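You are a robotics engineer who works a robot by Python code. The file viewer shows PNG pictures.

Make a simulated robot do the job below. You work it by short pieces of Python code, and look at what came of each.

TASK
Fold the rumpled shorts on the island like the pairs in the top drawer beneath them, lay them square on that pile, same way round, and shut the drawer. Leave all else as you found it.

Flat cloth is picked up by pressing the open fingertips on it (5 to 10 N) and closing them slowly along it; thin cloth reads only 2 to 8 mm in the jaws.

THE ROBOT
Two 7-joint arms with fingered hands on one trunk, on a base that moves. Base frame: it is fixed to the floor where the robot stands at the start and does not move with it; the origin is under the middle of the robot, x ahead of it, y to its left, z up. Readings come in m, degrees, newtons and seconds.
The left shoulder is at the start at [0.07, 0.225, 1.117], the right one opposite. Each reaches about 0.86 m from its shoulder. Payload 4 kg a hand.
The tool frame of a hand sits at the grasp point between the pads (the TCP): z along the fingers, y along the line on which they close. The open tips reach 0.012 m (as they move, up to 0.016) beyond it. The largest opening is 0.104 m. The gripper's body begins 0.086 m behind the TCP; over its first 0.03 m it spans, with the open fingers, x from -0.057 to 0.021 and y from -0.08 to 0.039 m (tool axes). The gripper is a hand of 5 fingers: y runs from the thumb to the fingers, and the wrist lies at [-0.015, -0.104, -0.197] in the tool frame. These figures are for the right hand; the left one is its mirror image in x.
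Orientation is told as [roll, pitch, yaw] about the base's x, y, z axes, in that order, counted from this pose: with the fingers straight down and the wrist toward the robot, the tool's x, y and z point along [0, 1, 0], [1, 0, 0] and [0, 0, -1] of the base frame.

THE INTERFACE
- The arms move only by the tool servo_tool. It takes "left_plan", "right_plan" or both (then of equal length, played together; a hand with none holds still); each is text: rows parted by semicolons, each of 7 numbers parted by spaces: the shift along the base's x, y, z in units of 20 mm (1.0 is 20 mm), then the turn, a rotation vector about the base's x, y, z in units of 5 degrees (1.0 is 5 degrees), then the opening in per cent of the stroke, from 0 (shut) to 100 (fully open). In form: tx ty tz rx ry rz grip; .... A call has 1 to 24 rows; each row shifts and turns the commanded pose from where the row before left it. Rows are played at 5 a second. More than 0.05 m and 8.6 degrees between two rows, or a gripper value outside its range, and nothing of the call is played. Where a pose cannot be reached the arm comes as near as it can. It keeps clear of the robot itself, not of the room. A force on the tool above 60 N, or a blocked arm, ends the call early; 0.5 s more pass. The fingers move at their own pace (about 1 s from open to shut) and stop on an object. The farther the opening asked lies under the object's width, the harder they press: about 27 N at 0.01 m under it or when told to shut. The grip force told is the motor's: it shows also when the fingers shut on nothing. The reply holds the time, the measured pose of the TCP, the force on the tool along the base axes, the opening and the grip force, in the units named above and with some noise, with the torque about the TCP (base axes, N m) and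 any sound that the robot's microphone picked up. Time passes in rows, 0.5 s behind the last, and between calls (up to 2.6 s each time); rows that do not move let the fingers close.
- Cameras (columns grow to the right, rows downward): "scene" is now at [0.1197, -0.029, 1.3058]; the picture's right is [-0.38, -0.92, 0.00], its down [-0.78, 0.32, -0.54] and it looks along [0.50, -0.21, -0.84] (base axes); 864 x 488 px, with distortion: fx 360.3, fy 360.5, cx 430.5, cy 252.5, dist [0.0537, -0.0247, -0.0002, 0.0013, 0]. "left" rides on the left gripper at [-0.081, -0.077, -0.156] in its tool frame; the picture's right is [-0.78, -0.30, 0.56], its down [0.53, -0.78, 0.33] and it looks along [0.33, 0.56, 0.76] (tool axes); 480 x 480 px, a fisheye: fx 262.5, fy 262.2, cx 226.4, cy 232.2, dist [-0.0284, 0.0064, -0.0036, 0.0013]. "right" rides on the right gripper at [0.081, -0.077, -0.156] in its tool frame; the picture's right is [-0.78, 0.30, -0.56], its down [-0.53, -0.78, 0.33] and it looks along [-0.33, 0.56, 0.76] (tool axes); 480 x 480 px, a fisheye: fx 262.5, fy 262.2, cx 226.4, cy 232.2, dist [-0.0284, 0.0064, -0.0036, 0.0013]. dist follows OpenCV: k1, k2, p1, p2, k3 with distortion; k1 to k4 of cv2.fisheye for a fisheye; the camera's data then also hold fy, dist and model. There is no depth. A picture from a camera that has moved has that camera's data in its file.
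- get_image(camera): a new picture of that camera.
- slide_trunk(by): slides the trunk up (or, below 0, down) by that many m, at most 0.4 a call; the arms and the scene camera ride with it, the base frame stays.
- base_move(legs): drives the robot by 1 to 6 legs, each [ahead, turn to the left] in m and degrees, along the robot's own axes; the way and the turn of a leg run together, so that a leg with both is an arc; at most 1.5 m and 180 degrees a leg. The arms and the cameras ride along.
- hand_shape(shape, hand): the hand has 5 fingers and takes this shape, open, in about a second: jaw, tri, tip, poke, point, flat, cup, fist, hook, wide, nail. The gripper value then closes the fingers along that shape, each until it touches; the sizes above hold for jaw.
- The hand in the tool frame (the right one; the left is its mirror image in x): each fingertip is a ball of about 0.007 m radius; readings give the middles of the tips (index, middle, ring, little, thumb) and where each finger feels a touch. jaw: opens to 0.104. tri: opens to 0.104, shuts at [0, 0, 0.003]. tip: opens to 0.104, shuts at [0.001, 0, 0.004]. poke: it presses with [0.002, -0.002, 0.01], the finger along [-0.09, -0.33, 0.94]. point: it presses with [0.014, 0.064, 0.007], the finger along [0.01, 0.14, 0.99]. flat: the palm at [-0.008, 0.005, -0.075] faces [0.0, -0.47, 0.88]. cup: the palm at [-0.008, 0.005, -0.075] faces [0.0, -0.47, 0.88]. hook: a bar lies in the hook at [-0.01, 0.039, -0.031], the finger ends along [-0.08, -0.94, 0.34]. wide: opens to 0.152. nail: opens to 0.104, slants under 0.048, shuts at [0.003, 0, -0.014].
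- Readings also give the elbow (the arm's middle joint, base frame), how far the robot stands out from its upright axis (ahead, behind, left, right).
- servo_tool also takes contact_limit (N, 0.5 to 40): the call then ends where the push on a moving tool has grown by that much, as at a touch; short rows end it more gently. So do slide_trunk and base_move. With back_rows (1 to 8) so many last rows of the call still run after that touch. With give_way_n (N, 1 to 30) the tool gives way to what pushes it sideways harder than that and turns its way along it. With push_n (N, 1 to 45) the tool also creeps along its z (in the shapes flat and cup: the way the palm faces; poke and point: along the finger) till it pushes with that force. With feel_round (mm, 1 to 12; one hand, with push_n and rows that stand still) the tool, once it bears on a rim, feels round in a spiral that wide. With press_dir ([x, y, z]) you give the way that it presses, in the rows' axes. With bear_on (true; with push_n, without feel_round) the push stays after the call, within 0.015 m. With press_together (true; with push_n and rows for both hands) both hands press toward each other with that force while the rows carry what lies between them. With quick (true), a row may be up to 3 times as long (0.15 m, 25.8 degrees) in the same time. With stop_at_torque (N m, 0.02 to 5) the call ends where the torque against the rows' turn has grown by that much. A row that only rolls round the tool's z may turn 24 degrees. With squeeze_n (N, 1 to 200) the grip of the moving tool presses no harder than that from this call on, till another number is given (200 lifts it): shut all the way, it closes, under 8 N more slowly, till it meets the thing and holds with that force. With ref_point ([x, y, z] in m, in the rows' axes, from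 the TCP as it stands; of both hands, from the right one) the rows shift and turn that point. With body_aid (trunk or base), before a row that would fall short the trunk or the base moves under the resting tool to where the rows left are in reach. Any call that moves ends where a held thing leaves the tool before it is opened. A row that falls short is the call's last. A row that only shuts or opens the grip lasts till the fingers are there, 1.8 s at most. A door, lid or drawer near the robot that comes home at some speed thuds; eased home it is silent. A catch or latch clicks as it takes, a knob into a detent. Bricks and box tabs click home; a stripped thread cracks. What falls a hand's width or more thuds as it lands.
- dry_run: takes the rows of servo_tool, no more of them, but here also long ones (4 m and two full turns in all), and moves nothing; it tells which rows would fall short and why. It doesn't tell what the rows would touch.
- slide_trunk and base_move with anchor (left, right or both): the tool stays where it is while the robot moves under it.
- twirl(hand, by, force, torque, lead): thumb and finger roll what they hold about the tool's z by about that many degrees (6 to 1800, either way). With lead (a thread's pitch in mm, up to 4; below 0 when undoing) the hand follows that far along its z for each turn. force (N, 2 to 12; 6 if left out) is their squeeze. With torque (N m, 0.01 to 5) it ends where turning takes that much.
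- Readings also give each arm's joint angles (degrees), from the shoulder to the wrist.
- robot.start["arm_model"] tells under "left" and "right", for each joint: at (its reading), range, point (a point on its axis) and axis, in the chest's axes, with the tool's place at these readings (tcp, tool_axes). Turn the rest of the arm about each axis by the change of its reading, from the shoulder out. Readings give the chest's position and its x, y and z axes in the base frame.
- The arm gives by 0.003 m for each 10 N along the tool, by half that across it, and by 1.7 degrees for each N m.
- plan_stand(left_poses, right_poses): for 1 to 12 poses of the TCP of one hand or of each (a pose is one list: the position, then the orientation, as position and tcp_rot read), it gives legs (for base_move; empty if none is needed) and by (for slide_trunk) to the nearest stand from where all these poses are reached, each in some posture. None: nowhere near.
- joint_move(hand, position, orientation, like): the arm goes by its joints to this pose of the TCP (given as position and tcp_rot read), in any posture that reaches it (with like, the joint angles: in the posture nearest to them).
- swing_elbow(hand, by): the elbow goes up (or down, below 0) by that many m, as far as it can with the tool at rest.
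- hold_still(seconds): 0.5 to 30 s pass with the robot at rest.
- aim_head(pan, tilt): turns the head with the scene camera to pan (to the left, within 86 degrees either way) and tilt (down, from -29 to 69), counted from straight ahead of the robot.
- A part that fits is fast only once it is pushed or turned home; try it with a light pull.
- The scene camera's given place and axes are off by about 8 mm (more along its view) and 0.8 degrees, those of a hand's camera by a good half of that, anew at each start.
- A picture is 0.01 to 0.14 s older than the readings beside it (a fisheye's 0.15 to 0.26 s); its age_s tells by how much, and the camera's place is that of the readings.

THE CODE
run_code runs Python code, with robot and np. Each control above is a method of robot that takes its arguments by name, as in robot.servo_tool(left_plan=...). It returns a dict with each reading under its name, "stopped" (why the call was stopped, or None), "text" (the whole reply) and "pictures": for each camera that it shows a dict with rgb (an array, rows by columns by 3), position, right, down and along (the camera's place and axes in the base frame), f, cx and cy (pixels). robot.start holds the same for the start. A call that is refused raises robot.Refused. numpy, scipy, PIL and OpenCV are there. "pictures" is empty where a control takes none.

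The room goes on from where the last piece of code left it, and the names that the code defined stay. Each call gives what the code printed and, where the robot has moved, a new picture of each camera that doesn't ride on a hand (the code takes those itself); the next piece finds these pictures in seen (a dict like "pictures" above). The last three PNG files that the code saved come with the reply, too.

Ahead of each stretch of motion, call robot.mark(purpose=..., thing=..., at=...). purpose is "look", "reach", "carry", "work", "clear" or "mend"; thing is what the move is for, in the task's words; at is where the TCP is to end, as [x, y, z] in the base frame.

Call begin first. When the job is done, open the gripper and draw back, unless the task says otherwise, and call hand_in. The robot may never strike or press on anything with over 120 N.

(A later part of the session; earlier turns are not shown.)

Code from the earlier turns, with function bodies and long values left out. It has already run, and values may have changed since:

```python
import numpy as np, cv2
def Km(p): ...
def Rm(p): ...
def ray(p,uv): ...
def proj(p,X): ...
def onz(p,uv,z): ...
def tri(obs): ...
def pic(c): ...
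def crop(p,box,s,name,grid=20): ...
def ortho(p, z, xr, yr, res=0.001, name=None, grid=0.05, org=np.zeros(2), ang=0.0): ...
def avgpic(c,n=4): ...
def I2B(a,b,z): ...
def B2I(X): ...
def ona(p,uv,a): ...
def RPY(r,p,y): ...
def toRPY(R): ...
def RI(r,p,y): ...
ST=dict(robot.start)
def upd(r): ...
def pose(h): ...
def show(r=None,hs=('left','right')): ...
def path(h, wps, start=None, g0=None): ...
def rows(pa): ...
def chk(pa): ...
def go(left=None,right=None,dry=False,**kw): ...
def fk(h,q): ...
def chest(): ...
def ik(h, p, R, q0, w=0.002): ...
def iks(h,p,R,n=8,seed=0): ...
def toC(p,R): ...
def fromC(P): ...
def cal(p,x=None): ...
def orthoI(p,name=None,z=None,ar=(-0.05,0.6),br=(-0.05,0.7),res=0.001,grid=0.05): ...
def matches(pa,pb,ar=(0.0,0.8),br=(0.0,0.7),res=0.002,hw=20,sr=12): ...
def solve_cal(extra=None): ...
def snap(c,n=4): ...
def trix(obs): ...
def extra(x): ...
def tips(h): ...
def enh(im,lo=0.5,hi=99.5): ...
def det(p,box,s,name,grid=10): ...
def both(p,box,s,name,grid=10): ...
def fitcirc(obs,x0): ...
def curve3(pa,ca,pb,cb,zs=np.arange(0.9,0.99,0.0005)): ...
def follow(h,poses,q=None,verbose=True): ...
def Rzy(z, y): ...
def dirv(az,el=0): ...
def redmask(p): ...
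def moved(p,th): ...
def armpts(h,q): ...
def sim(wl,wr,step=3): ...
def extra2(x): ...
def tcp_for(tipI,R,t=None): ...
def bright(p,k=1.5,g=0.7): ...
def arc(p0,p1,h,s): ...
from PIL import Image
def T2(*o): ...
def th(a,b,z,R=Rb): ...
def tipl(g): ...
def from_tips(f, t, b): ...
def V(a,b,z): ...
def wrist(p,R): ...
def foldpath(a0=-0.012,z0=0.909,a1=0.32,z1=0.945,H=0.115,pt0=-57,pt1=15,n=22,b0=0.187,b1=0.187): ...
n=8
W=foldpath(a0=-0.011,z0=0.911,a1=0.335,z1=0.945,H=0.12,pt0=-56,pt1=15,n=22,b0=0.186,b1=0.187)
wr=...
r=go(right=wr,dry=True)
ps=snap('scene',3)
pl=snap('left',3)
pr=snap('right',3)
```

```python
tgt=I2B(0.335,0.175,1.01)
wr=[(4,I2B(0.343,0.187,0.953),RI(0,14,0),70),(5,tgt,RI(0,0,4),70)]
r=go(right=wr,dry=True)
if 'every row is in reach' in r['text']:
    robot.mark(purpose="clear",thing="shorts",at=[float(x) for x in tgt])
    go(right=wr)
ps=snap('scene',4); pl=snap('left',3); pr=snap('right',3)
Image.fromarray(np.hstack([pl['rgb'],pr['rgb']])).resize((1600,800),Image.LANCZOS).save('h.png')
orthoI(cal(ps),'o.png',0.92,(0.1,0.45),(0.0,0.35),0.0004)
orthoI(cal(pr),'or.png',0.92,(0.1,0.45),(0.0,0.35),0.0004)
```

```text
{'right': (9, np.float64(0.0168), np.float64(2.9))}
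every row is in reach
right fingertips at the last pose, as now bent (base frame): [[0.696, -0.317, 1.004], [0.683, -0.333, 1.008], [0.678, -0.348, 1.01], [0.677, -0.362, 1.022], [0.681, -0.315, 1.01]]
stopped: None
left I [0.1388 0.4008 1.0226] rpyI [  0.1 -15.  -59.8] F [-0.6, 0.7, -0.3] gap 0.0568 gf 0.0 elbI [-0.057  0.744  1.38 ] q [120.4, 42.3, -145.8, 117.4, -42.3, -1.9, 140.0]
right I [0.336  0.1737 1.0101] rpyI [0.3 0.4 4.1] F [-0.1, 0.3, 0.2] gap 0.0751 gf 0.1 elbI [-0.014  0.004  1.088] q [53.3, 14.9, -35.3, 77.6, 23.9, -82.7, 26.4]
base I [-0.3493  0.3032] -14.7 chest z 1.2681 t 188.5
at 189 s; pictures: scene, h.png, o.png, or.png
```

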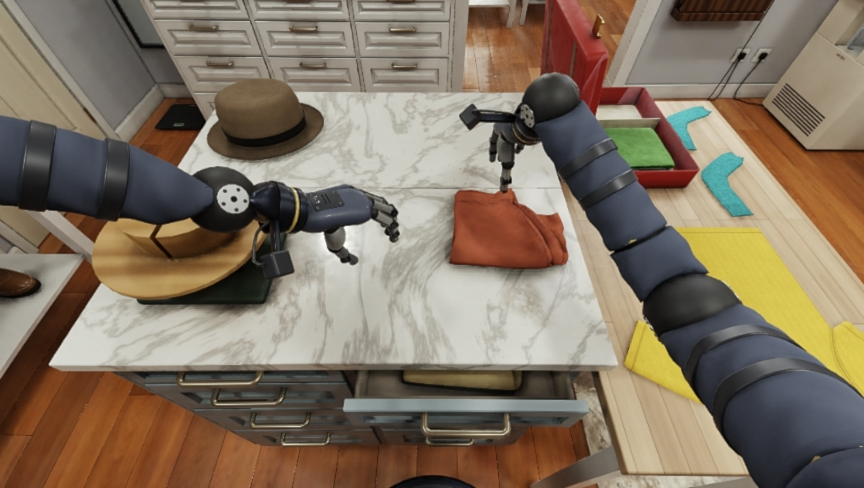

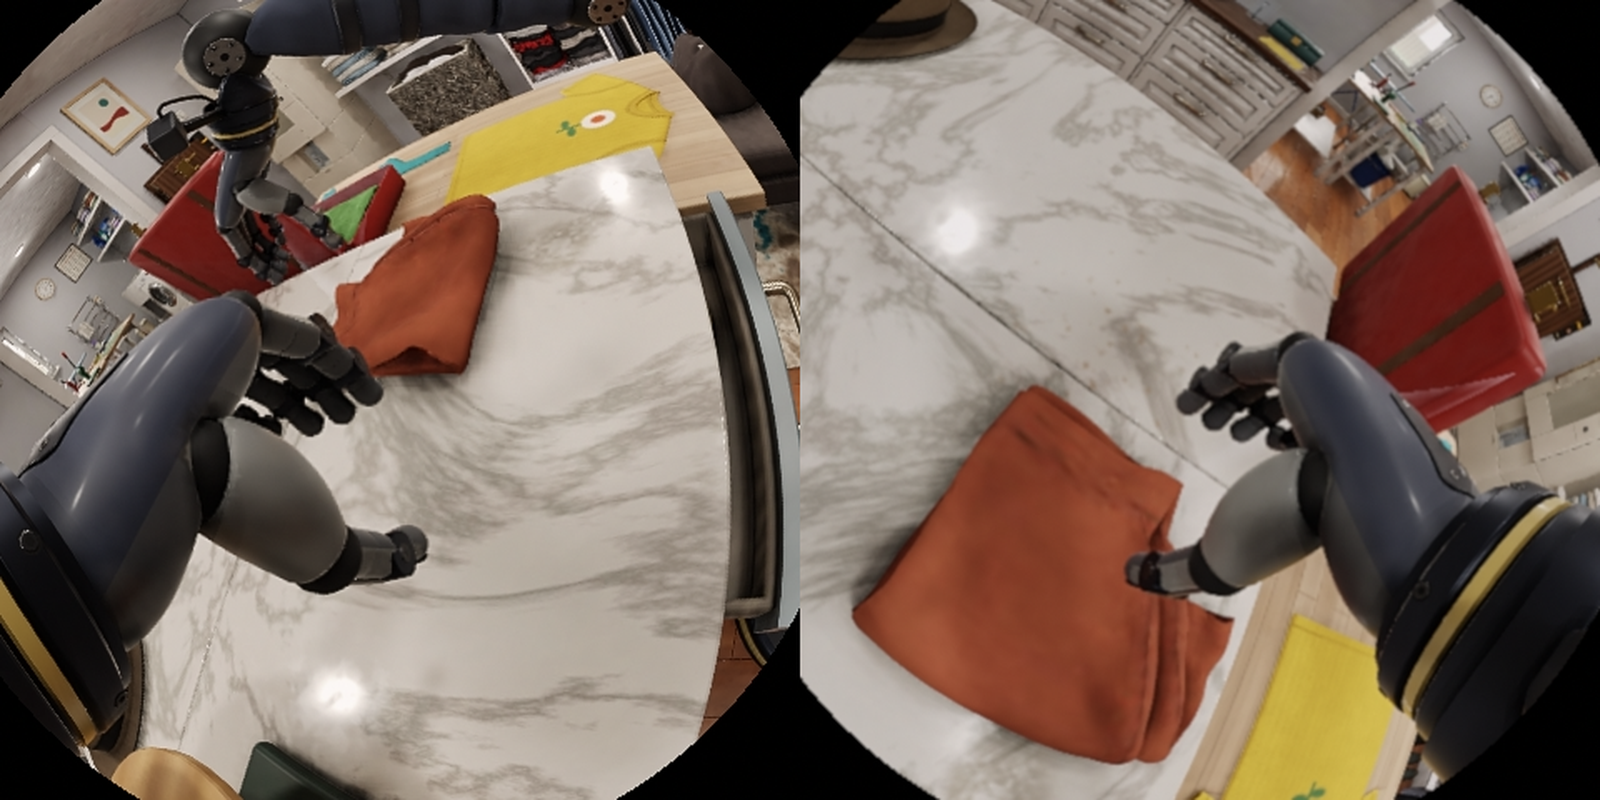

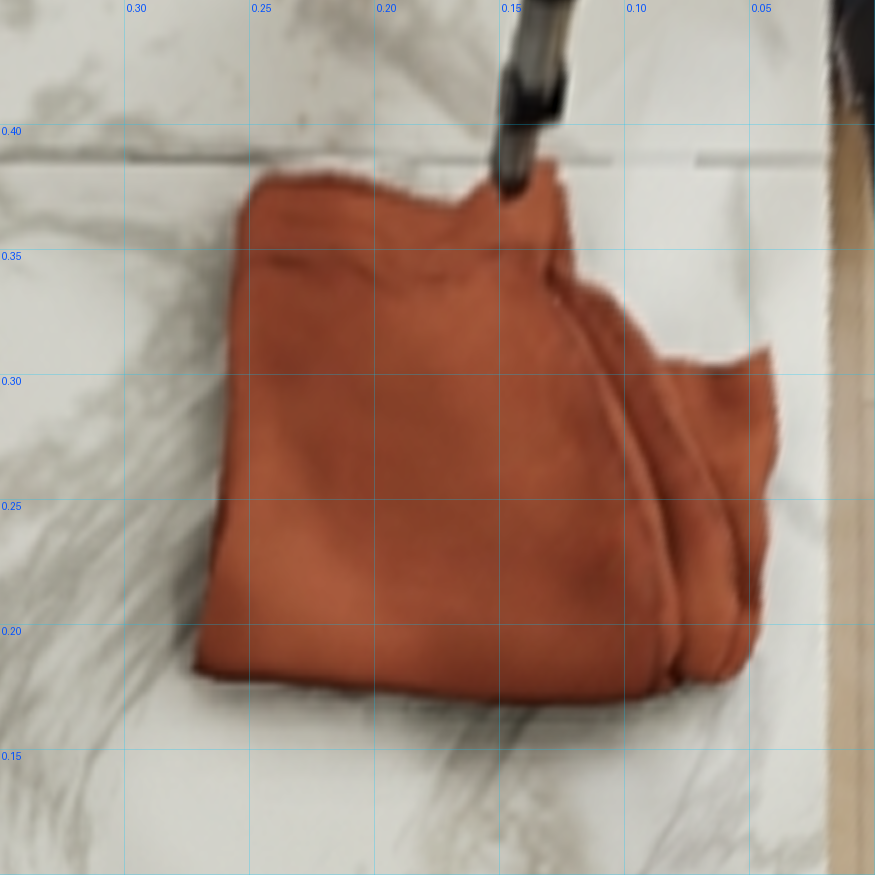

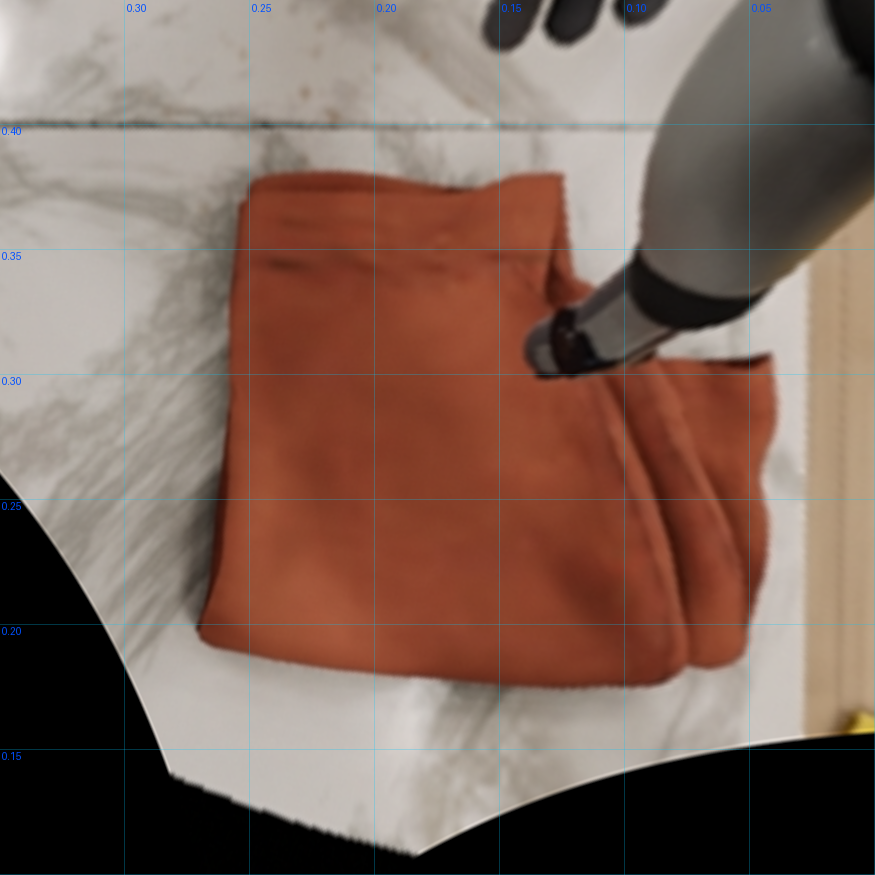

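```python
cl_,cr_,cs_=cal(pl),cal(pr),cal(ps)
crop(pl,(180,100,320,240),7,'cl.png',10)
crop(ps,(440,175,580,280),8,'cs.png',10)
crop(pr,(20,220,280,470),4,'cr.png',20)
import inspect
for a_base in (-0.54,-0.57,-0.60,-0.63):
    d=-0.3493-a_base
    print('BASE',a_base)
    for ab in (-0.088,-0.25,-0.30,-0.335):
        rp=[list(map(float,I2B(ab+d,0.263,0.839)))+list(map(float,toRPY(RI(0,-75,0))))]
        r=robot.plan_stand(right_poses=rp)
        print(' bar',ab,r['text'].replace('\n',' | '))
```

```text
BASE -0.54
 bar -0.088 legs: [] | by: -0.1
 bar -0.25 legs: [] | by: 0.0
 bar -0.3 legs: [] | by: 0.0
 bar -0.335 legs: [[0.0, -90.0], [-0.075, 0.0], [0.0, 90.0]] | by: 0.0
BASE -0.57
 bar -0.088 legs: [] | by: -0.1
 bar -0.25 legs: [] | by: 0.0
 bar -0.3 legs: [] | by: 0.0
 bar -0.335 legs: [] | by: 0.0
BASE -0.6
 bar -0.088 legs: [] | by: -0.1
 bar -0.25 legs: [] | by: 0.0
 bar -0.3 legs: [] | by: 0.0
 bar -0.335 legs: [] | by: 0.0
BASE -0.63
 bar -0.088 legs: [] | by: -0.1
 bar -0.25 legs: [] | by: 0.0
 bar -0.3 legs: [] | by: 0.0
 bar -0.335 legs: [] | by: 0.0
at 189 s; pictures: scene, cl.png, cs.png, cr.png
```

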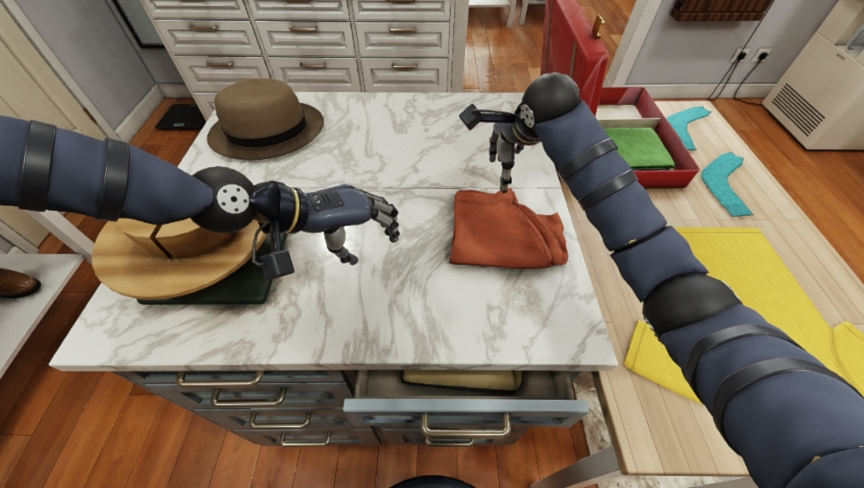

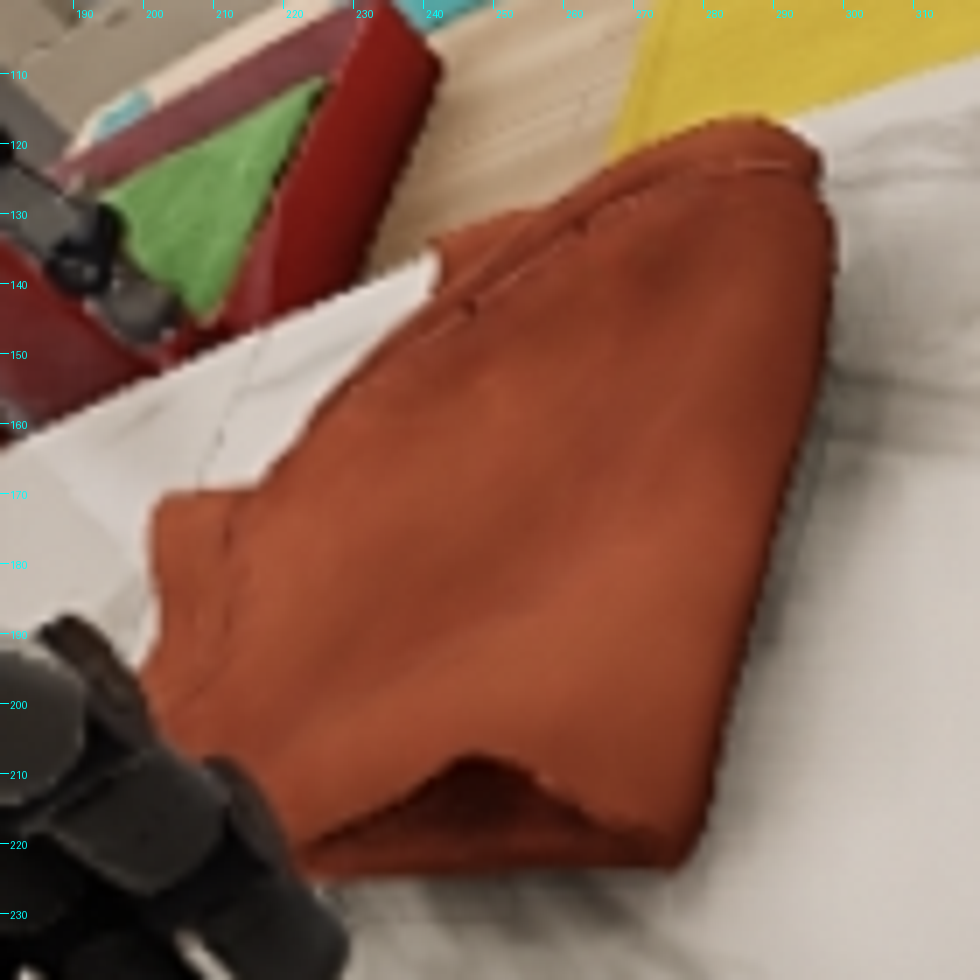

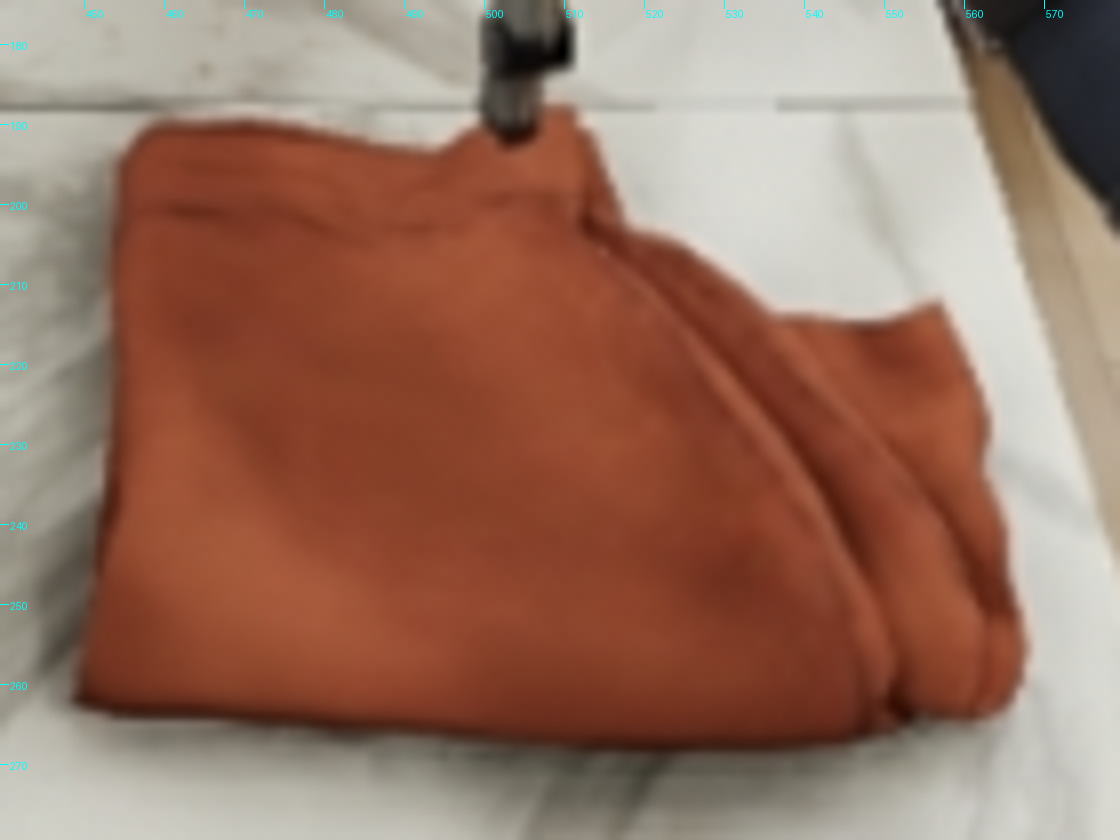

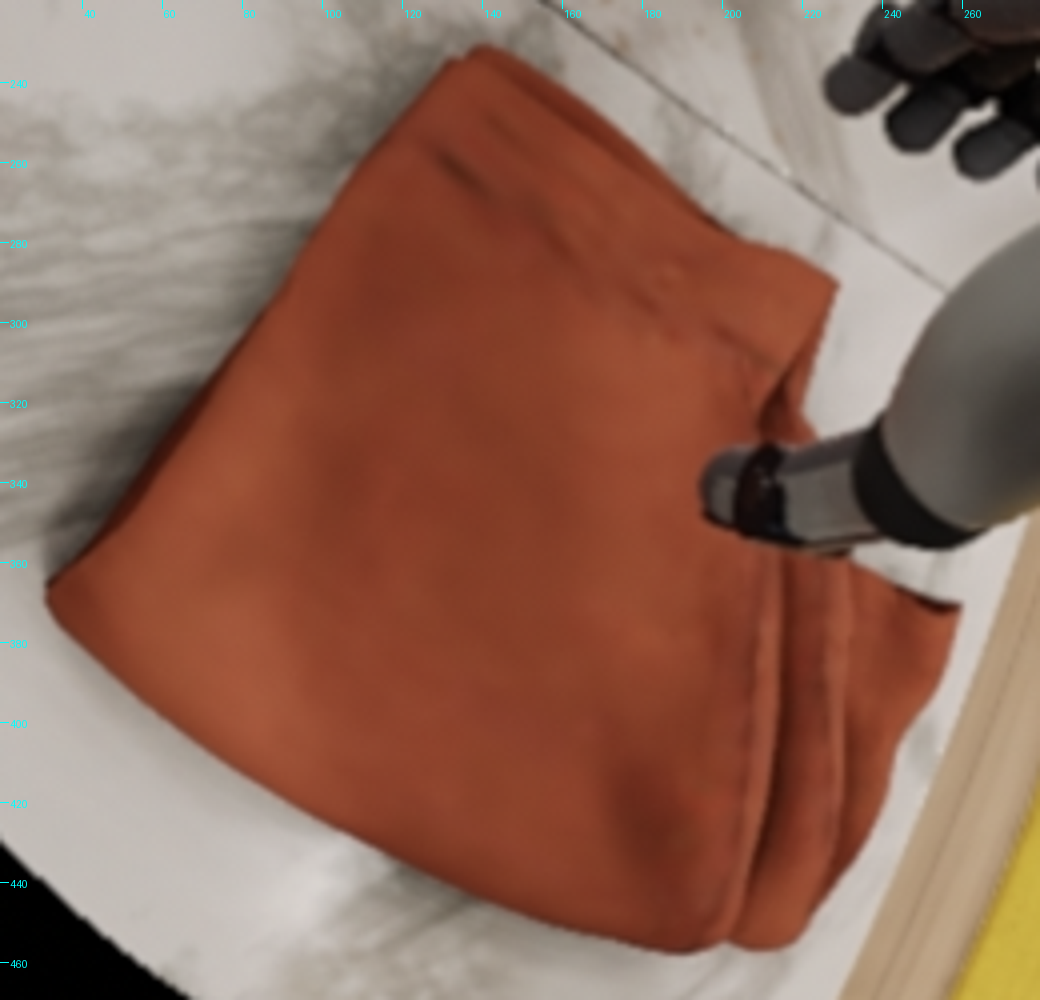

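```python
print('FL corner',T2((cl_,(277,222)),(cs_,(449.3,262)),(cr_,(31,367))))
print('waist R corner',T2((cl_,(203,170.5)),(cs_,(511,187.5)),(cr_,(229,290))))
print('waist L corner',T2((cs_,(457,190.5)),(cr_,(139,231))))
print('hem corner',T2((cl_,(241,134)),(cs_,(557,212)),(cr_,(259.5,370.5))))
for b in (0.25,0.26): 
    for z in (0.93,0.94,0.95):
        X=onz(cl_,(247,207),z); print('arch',z,np.round(B2I(X),3),np.round(proj(cs_,X),1))
    break
for z in (0.94,0.95,0.96):
    X=onz(cl_,(286,123),z); print('loop top outer',z,np.round(B2I(X),3),np.round(proj(cs_,X),1),np.round(proj(cr_,X),1))
from scipy.spatial.transform import Rotation as Rot
def tipl2(h,g):
    f,t=tipl(g)
    if h=='left': f=f*np.array([-1,1,1]); t=t*np.array([-1,1,1])
    return f,t
def fpose(h,f,pitch,yaw,g):
    R=RI(0,pitch,yaw); return I2B(*f)-R@tipl2(h,g)[0],R
BV=V(0,1,0)
def rb(R,deg): return Rot.from_rotvec(np.radians(deg)*BV).as_matrix()@R
def PL(p,R,d): return list(map(float,p+V(d,0,0)))+list(map(float,toRPY(R)))
for a_base in (-0.52,-0.54,-0.56):
    d=-0.3493-a_base; print('BASE',a_base)
    for yaw in (20,35):
        for ab in (-0.088,-0.35,-0.385):
            r=robot.plan_stand(right_poses=[PL(I2B(ab,0.255,0.839),RI(0,-75,yaw),d)])
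            print(' bar',yaw,ab,r['text'].replace('\n',' | '))
    r=robot.plan_stand(left_poses=[PL(*fpose('left',(0.225,0.228,0.93),-8,-25,55),d)],right_poses=[PL(*fpose('right',(0.215,0.112,0.93),-8,30,55),d)]); print(' start',r['text'].replace('\n',' | '))
    r=robot.plan_stand(left_poses=[PL(*fpose('left',(-0.004,0.315,0.918),-51,-35,10),d)],right_poses=[PL(*fpose('right',(-0.004,0.197,0.918),-51,35,10),d)]); print(' edge',r['text'].replace('\n',' | '))
    r=robot.plan_stand(left_poses=[PL(I2B(-0.225,0.318,0.828),rb(RI(0,-51,-35),30),d)],right_poses=[PL(I2B(-0.225,0.194,0.828),rb(RI(0,-51,35),30),d)]); print(' lay',r['text'].replace('\n',' | '))
print(np.round(rb(RI(0,-51,35),30),3))
```

```text
FL corner (array([0.1929, 0.2709, 0.9054]), ([array([-0.9,  0.8]), array([0.1, 0.2]), array([0.4, 1.3])],))
waist R corner (array([0.3737, 0.1318, 0.9324]), ([array([-0.3,  0.3]), array([ 0.2, -0.1]), array([-0.1,  0.6])],))
waist L corner (array([0.3747, 0.2495, 0.9233]), ([array([-0.3, -0. ]), array([0.4, 0.4])],))
hem corner (array([0.3065, 0.0456, 0.9259]), ([array([-0.1,  0.9]), array([-0.1, -0.2]), array([1. , 1.3])],))
arch 0.93 [[0.23  0.254 0.93 ]] [[457.9 239.5]]
arch 0.94 [[0.22  0.264 0.94 ]] [[453.5 240.1]]
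arch 0.95 [[0.21  0.273 0.95 ]] [[449.  240.8]]
loop top outer 0.94 [[0.184 0.092 0.94 ]] [[547.5 254.8]] [[196.7 458.1]]
loop top outer 0.95 [[0.176 0.11  0.95 ]] [[540.  255.1]] [[183.3 464.7]]
loop top outer 0.96 [[0.168 0.128 0.96 ]] [[532.2 255.4]] [[168.3 471.6]]
BASE -0.52
 bar 20 -0.088 legs: [] | by: 0.0
 bar 20 -0.35 legs: [] | by: 0.0
 bar 20 -0.385 legs: [] | by: 0.0
 bar 35 -0.088 legs: [] | by: 0.0
 bar 35 -0.35 legs: [] | by: 0.0
 bar 35 -0.385 legs: [] | by: 0.0
 start legs: [[0.0, -45.0], [0.1061, 0.0], [0.0, 45.0]] | by: 0.0
 edge legs: [] | by: 0.0
 lay legs: [] | by: 0.0
BASE -0.54
 bar 20 -0.088 legs: [] | by: -0.1
 bar 20 -0.35 legs: [] | by: 0.0
 bar 20 -0.385 legs: [] | by: 0.0
 bar 35 -0.088 legs: [] | by: -0.1
 bar 35 -0.35 legs: [] | by: 0.0
 bar 35 -0.385 legs: [] | by: 0.0
 start legs: [[0.0, -45.0], [0.1061, 0.0], [0.0, 45.0]] | by: -0.1
 edge legs: [] | by: 0.0
 lay legs: [] | by: 0.0
BASE -0.56
 bar 20 -0.088 legs: [] | by: -0.1
 bar 20 -0.35 legs: [] | by: 0.0
 bar 20 -0.385 legs: [] | by: 0.0
 bar 35 -0.088 legs: [] | by: -0.1
 bar 35 -0.35 legs: [] | by: 0.0
 bar 35 -0.385 legs: [] | by: 0.0
 start legs: [[0.0, -45.0], [0.1061, 0.0], [0.0, 45.0]] | by: -0.1
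 edge legs: [] | by: 0.0
 lay legs: [] | by: 0.0
[[-0.268  0.9    0.344]
 [ 0.92   0.133  0.369]
 [ 0.287  0.415 -0.863]]
at 189 s; pictures: scene
```

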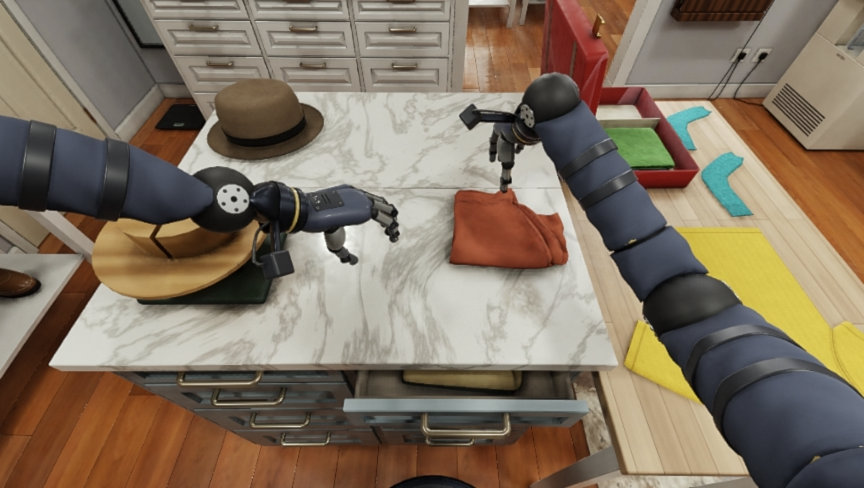

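```python
robot.mark(purpose="reach",thing="top drawer",at=[float(x) for x in I2B(-0.088,0.255,0.839)])
r=robot.base_move(legs=[[-0.155,-5]]); upd(r); show(r)
ps=snap('scene',4)
Image.fromarray(ps['rgb']).resize((1728,976),Image.LANCZOS).save('s.png')
orthoI(cal(ps),'o.png',0.841,(-0.2,0.1),(0.0,0.5),0.0005)
```

```text
stopped: None
left I [-0.006   0.3659  1.0216] rpyI [  0.1 -14.9 -64.7] F [1.1, -1.0, 0.3] gap 0.0568 gf 0.0 elbI [-0.177  0.721  1.383] q [120.4, 42.3, -145.8, 117.4, -42.2, -1.9, 140.0]
right I [0.1716 0.1214 1.0077] rpyI [ 0.3  0.7 -0.8] F [-0.6, 0.9, -0.5] gap 0.0751 gf 0.0 elbI [-0.196 -0.012  1.092] q [53.4, 14.8, -35.3, 77.4, 24.0, -82.7, 26.3]
base I [-0.5071  0.3077] -20.0 chest z 1.2688 t 190.1
at 190 s; pictures: scene, s.png, o.png
```

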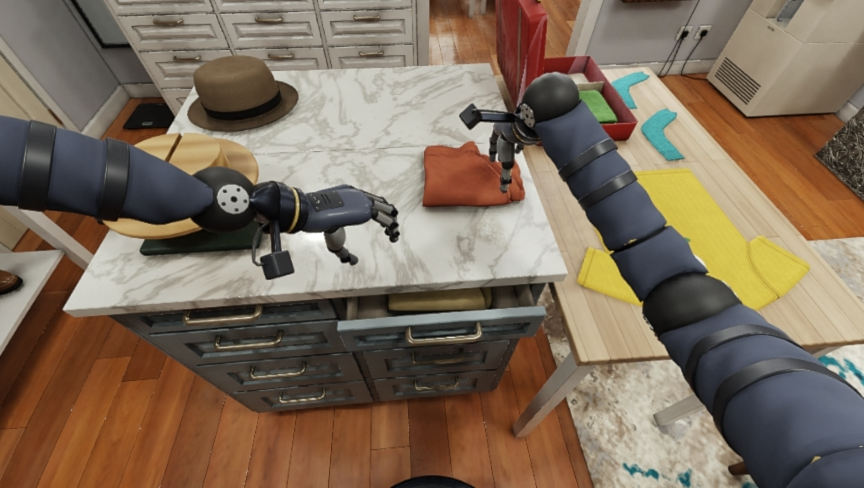

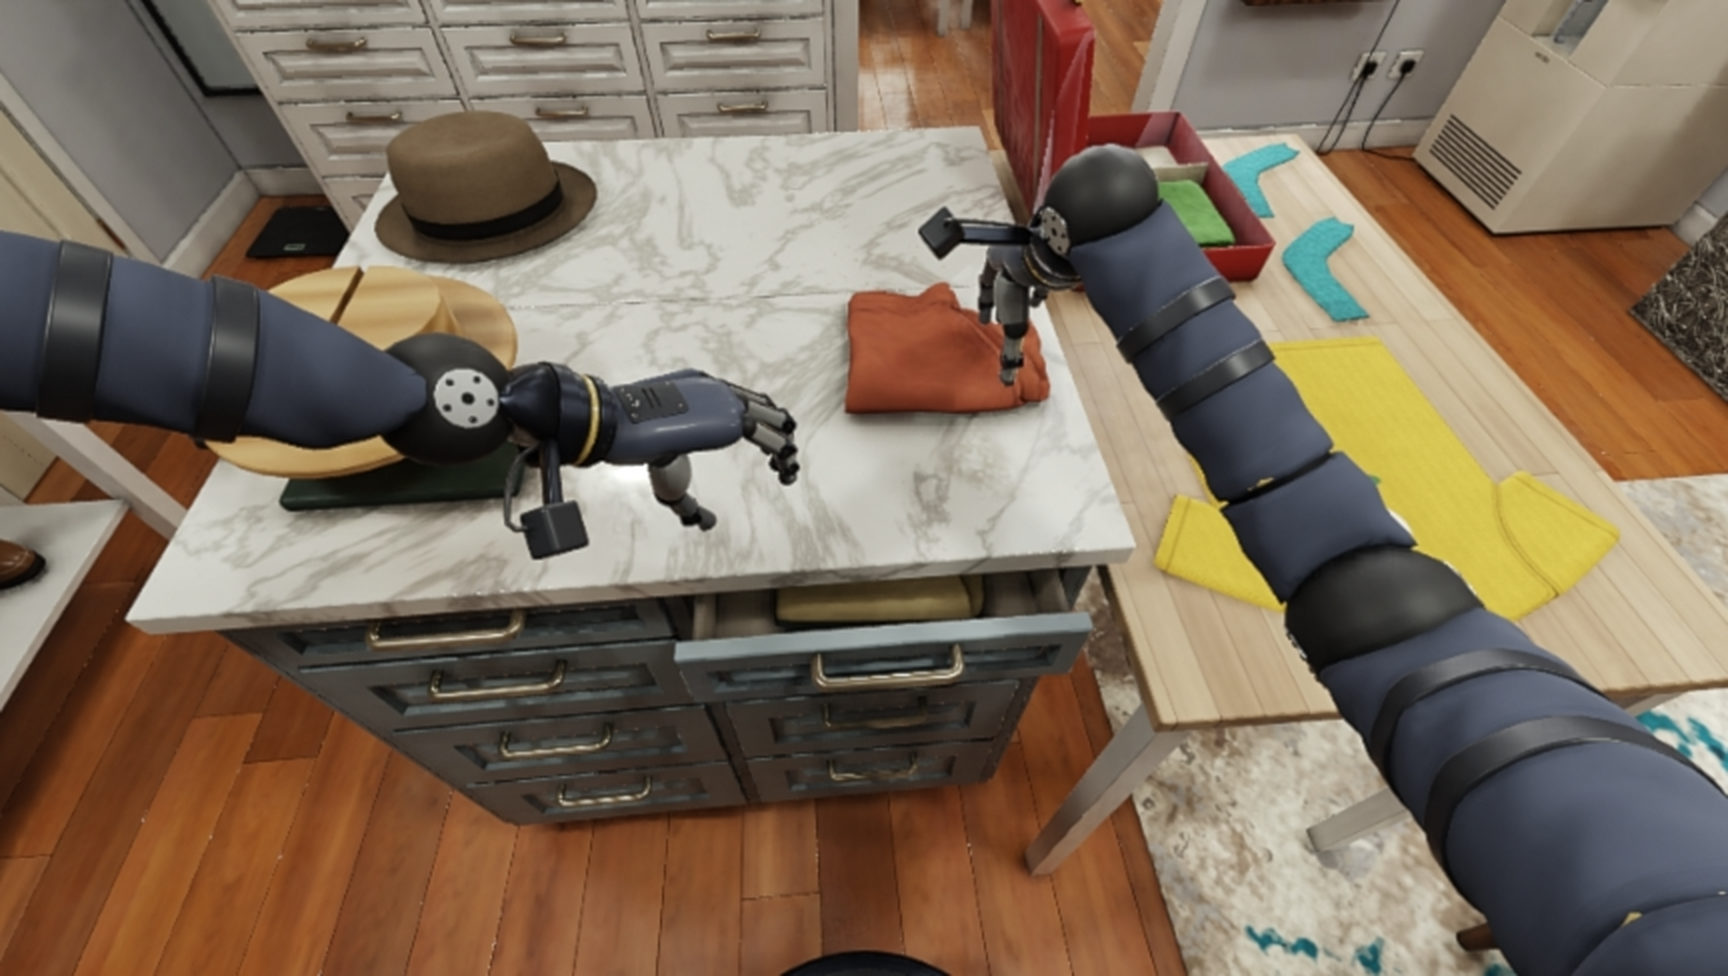

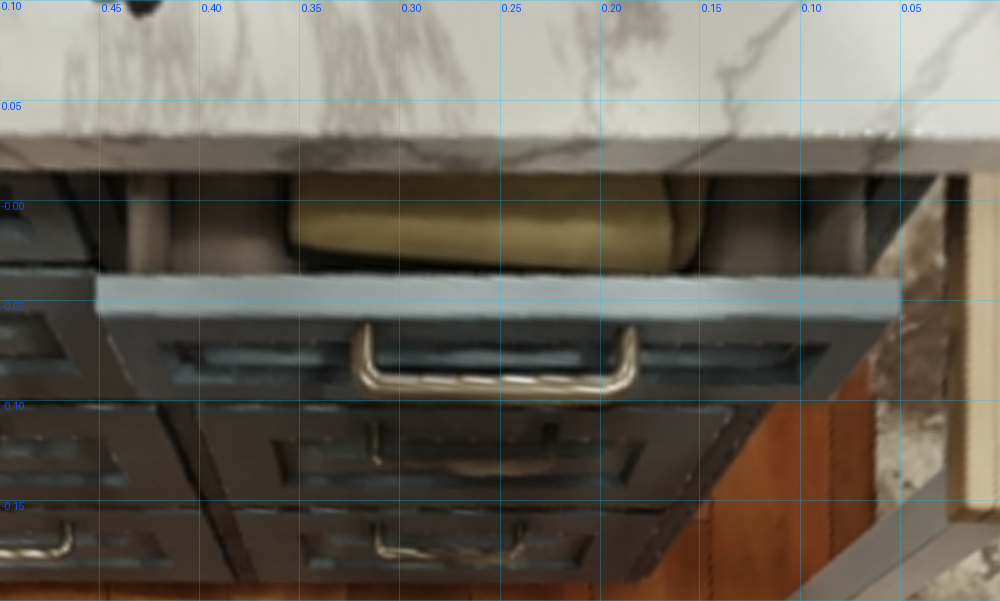

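```python
cs_=cal(ps)
for uv in [(400,283.5),(500,277.8),(565.5,274)]: print('edge',np.round(B2I(onz(cs_,uv,0.9)),4))
print('FL corner',np.round(B2I(onz(cs_,(423,205.5),0.905)),4))
pl=snap('left',3); cl_=cal(pl)
Image.fromarray(pl['rgb']).resize((960,960),Image.LANCZOS).save('l.png')
crop(ps,(390,300,510,360),8,'cs.png',10)
Rd=RI(0,-75,20)
ap=[(9,I2B(-0.04,0.19,0.985),RI(0,-45,12),45),(6,I2B(-0.142,0.236,0.875),RI(0,-70,20),32),(3,I2B(-0.130,0.242,0.842),Rd,29),(4,I2B(-0.090,0.256,0.839),Rd,29)]
r=go(right=ap,dry=True)
try: print(sim([(22,)+tuple(pose('left'))+(55,)],ap))
except Exception as e: print('sim',e)
ap2=[(6,I2B(-0.04,0.19,0.985),RI(0,-45,12),45),(4,I2B(-0.142,0.236,0.875),RI(0,-70,20),32),(2,I2B(-0.090,0.256,0.839),Rd,29),(8,I2B(-0.35,0.256,0.839),Rd,0),(2,I2B(-0.39,0.242,0.842),Rd,40)]
r=go(right=ap2,dry=True)
```

```text
edge [[-0.0017  0.3274  0.9   ]]
edge [[-0.0055  0.1387  0.9   ]]
edge [[-0.0076  0.0142  0.9   ]]
FL corner [[0.1921 0.2694 0.905 ]]
{'right': (22, np.float64(0.0322), np.float64(5.3))}
every row is in reach
right fingertips at the last pose, as now bent (base frame): [[0.301, -0.123, 0.882], [0.303, -0.14, 0.883], [0.3, -0.156, 0.884], [0.289, -0.172, 0.887], [0.278, -0.131, 0.798]]
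0  l err 0.000 m 26 r err 0.000 m 42 arms 0.149 hat 0.207 tcp dist 0.303
3  l err 0.000 m 26 r err 0.000 m 36 arms 0.11 hat 0.207 tcp dist 0.244
6  l err 0.000 m 26 r err 0.000 m 19 arms 0.141 hat 0.207 tcp dist 0.202
9  l err 0.000 m 26 r err 0.000 m 13 arms 0.135 hat 0.207 tcp dist 0.183
12  l err 0.000 m 26 r err 0.000 m 23 arms 0.163 hat 0.207 tcp dist 0.198
15  l err 0.000 m 26 r err 0.000 m 43 arms 0.203 hat 0.207 tcp dist 0.238
18  l err 0.000 m 26 r err 0.000 m 35 arms 0.213 hat 0.207 tcp dist 0.251
21  l err 0.000 m 26 r err 0.000 m 34 arms 0.194 hat 0.207 tcp dist 0.236
22  l err 0.000 m 26 r err 0.000 m 34 arms 0.185 hat 0.207 tcp dist 0.229
None
{'right': (22, np.float64(0.047), np.float64(7.9))}
every row is in reach
right fingertips at the last pose, as now bent (base frame): [[0.008, -0.059, 0.885], [0.01, -0.076, 0.886], [0.007, -0.092, 0.887], [-0.004, -0.108, 0.89], [-0.015, -0.067, 0.801]]
at 190 s; pictures: scene, l.png, cs.png
```

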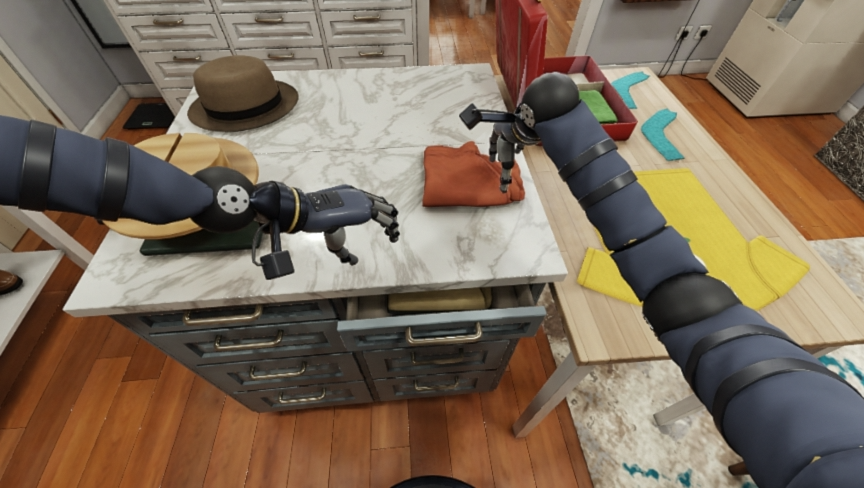

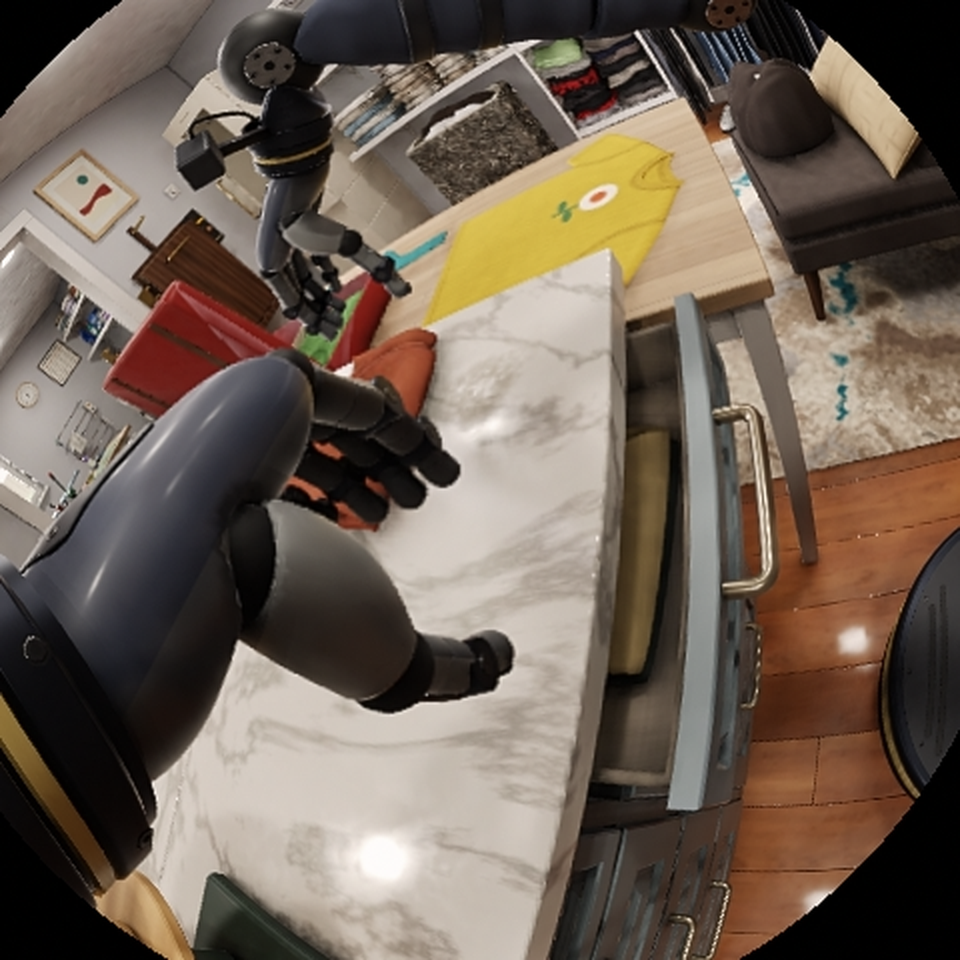

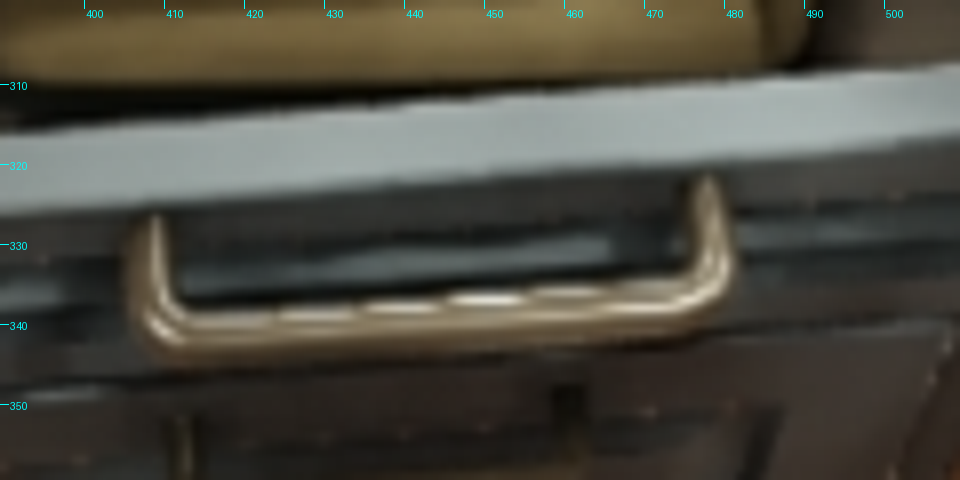

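```python
A=T2((cl_,(381.5,291)),(cs_,(409.5,340.5))); B=T2((cl_,(376,207.5)),(cs_,(477.5,336)))
print(A,B)
a_bar=float((A[0][0]+B[0][0])/2)-0.002; z_bar=float((A[0][2]+B[0][2])/2); print(a_bar,z_bar)
if abs(a_bar+0.09)<0.006 and abs(z_bar-0.841)<0.006:
    ap[-1]=(4,I2B(-0.090,0.257,0.839),Rd,29)
    robot.mark(purpose="reach",thing="top drawer",at=[float(x) for x in ap[-1][1]])
    go(right=ap)
    print(np.round([B2I(t) for t in tips('right')],4))
    pl=snap('left',2); pr=snap('right',2)
    crop(pl,(320,160,480,340),5,'cl.png',10)
    crop(pr,(100,180,340,400),4,'cr.png',10)
```

```text
(array([-0.0889,  0.3171,  0.8385]), ([array([-0.2, -0.1]), array([-0.1,  0.1])],)) (array([-0.0915,  0.1901,  0.8367]), ([array([-0.9, -0.5]), array([-0.3,  0.8])],))
-0.0922 0.8376
stopped: None
left I [-0.0079  0.3647  1.0236] rpyI [  0.2 -15.  -64.7] F [0.5, -0.3, -1.0] gap 0.0568 gf 0.1 elbI [-0.176  0.722  1.381] q [120.5, 42.3, -145.8, 117.4, -42.2, -1.9, 140.0]
right I [-0.0935  0.2544  0.8414] rpyI [  0.8 -75.2  19.4] F [-0.2, 0.3, -0.3] gap 0.031 gf 0.0 elbI [-0.524  0.034  0.948] q [-14.9, 10.6, -33.1, 81.5, 12.4, 49.7, -11.2]
base I [-0.507   0.3078] -20.0 chest z 1.2683 t 197.2
[[-0.0867  0.2625  0.8618]
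 [-0.0813  0.2464  0.8615]
 [-0.0783  0.231   0.8631]
 [-0.0849  0.2125  0.8694]
 [-0.0961  0.2532  0.8182]]
at 197 s; pictures: scene, cl.png, cr.png
```

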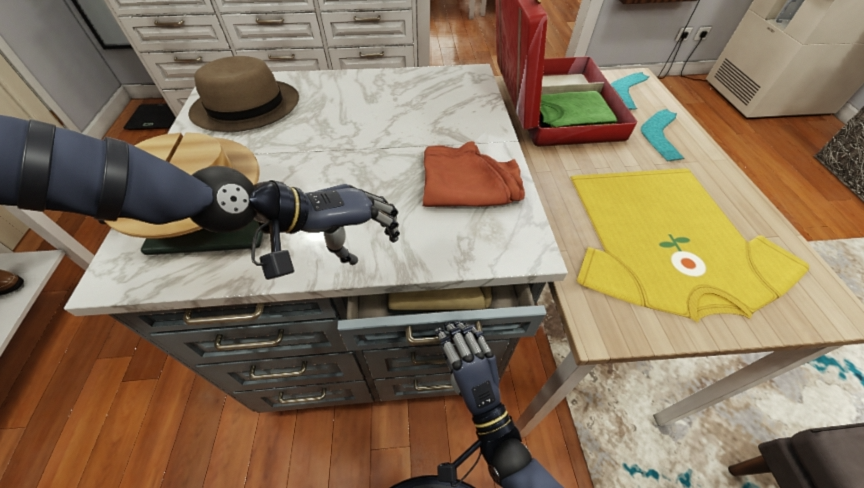

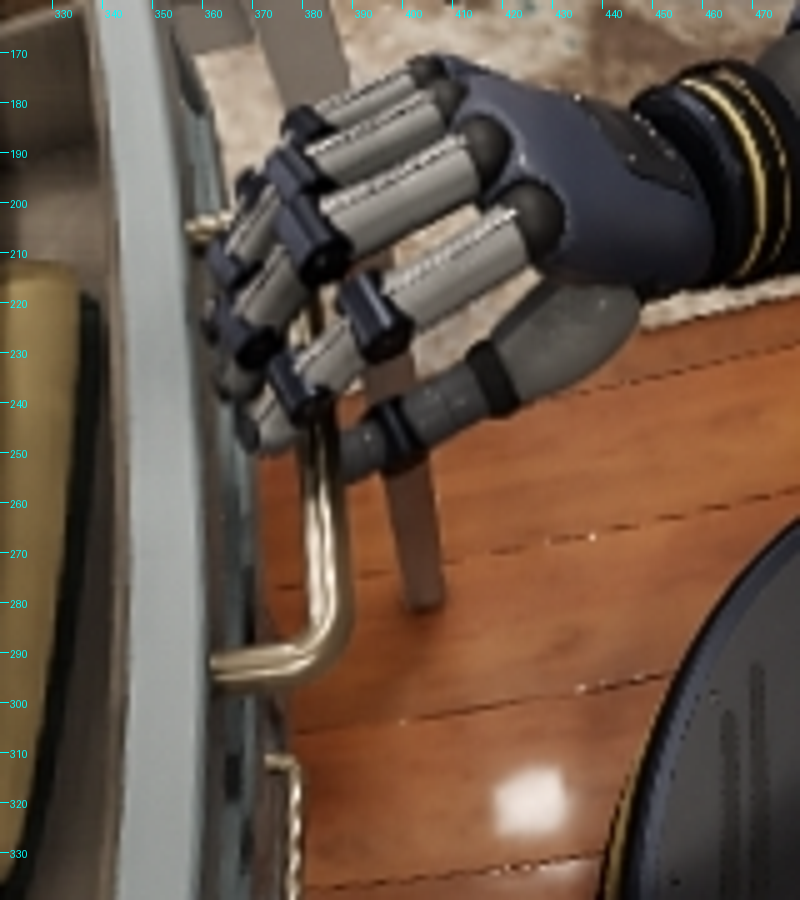

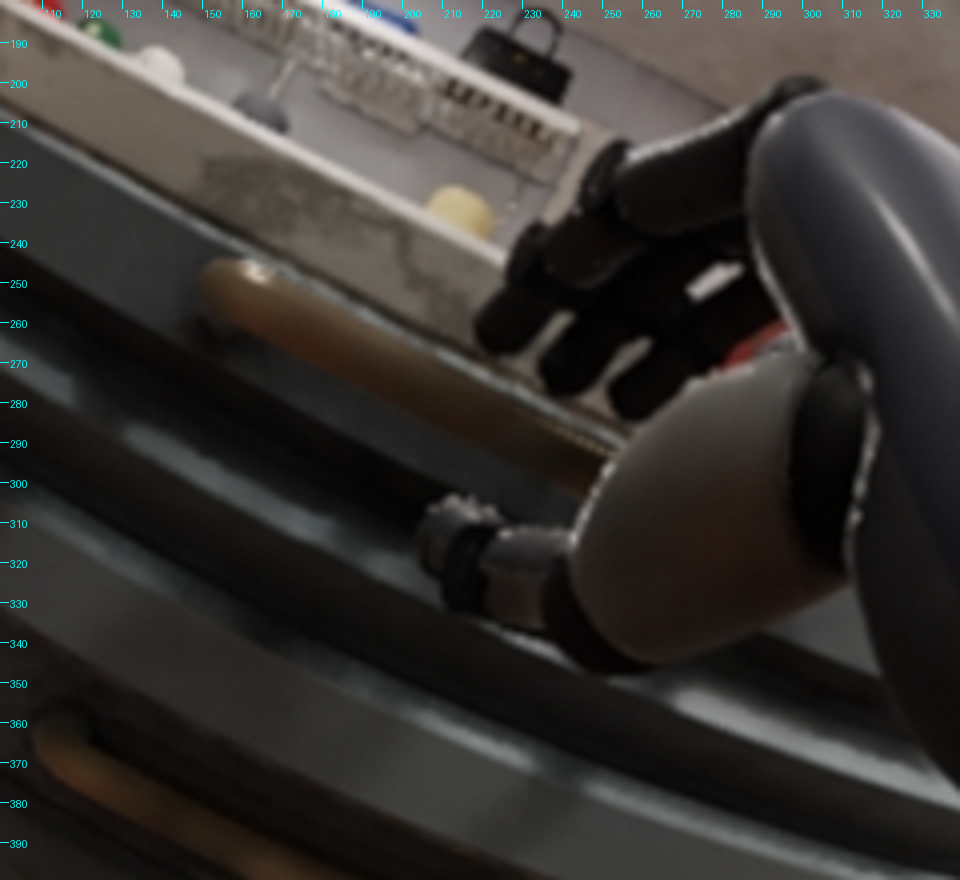

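```python
robot.mark(purpose="work",thing="top drawer",at=[float(x) for x in I2B(-0.355,0.257,0.839)])
go(right=[(2,I2B(-0.0885,0.257,0.839),Rd,20),(2,I2B(-0.0885,0.257,0.839),Rd,0)])
print(np.round([B2I(t) for t in tips('right')],4))
if 0.005<ST['right_finger_gap']<0.018:
    go(right=[(10,I2B(-0.264,0.257,0.839),Rd,0)])
    if ST['stopped'] is None and np.linalg.norm(ST['right_force'])<15:
        go(right=[(8,I2B(-0.355,0.257,0.839),Rd,0)],contact_limit=10)
ps=snap('scene',4); pl=snap('left',3)
Image.fromarray(pl['rgb']).resize((960,960),Image.LANCZOS).save('l.png')
orthoI(cal(ps),'o.png',0.798,(-0.38,0.1),(0.03,0.47),0.0005)
```

```text
stopped: None
left I [-0.0079  0.3648  1.0236] rpyI [  0.2 -15.  -64.7] F [-0.3, -0.8, -0.4] gap 0.0568 gf 0.1 elbI [-0.176  0.722  1.381] q [120.5, 42.3, -145.8, 117.4, -42.2, -1.9, 140.0]
right I [-0.0875  0.2599  0.8383] rpyI [ -0.8 -75.   20.8] F [1.6, -0.4, 0.6] gap 0.0039 gf 0.8 elbI [-0.52   0.039  0.947] q [-13.8, 9.8, -33.3, 80.1, 12.1, 49.6, -11.4]
base I [-0.507   0.3078] -20.0 chest z 1.2683 t 199.2
[[-0.0836  0.2673  0.8457]
 [-0.0798  0.2508  0.8412]
 [-0.0773  0.2346  0.8418]
 [-0.0827  0.2171  0.8474]
 [-0.088   0.2614  0.8299]]
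at 199 s; pictures: scene, l.png, o.png
```

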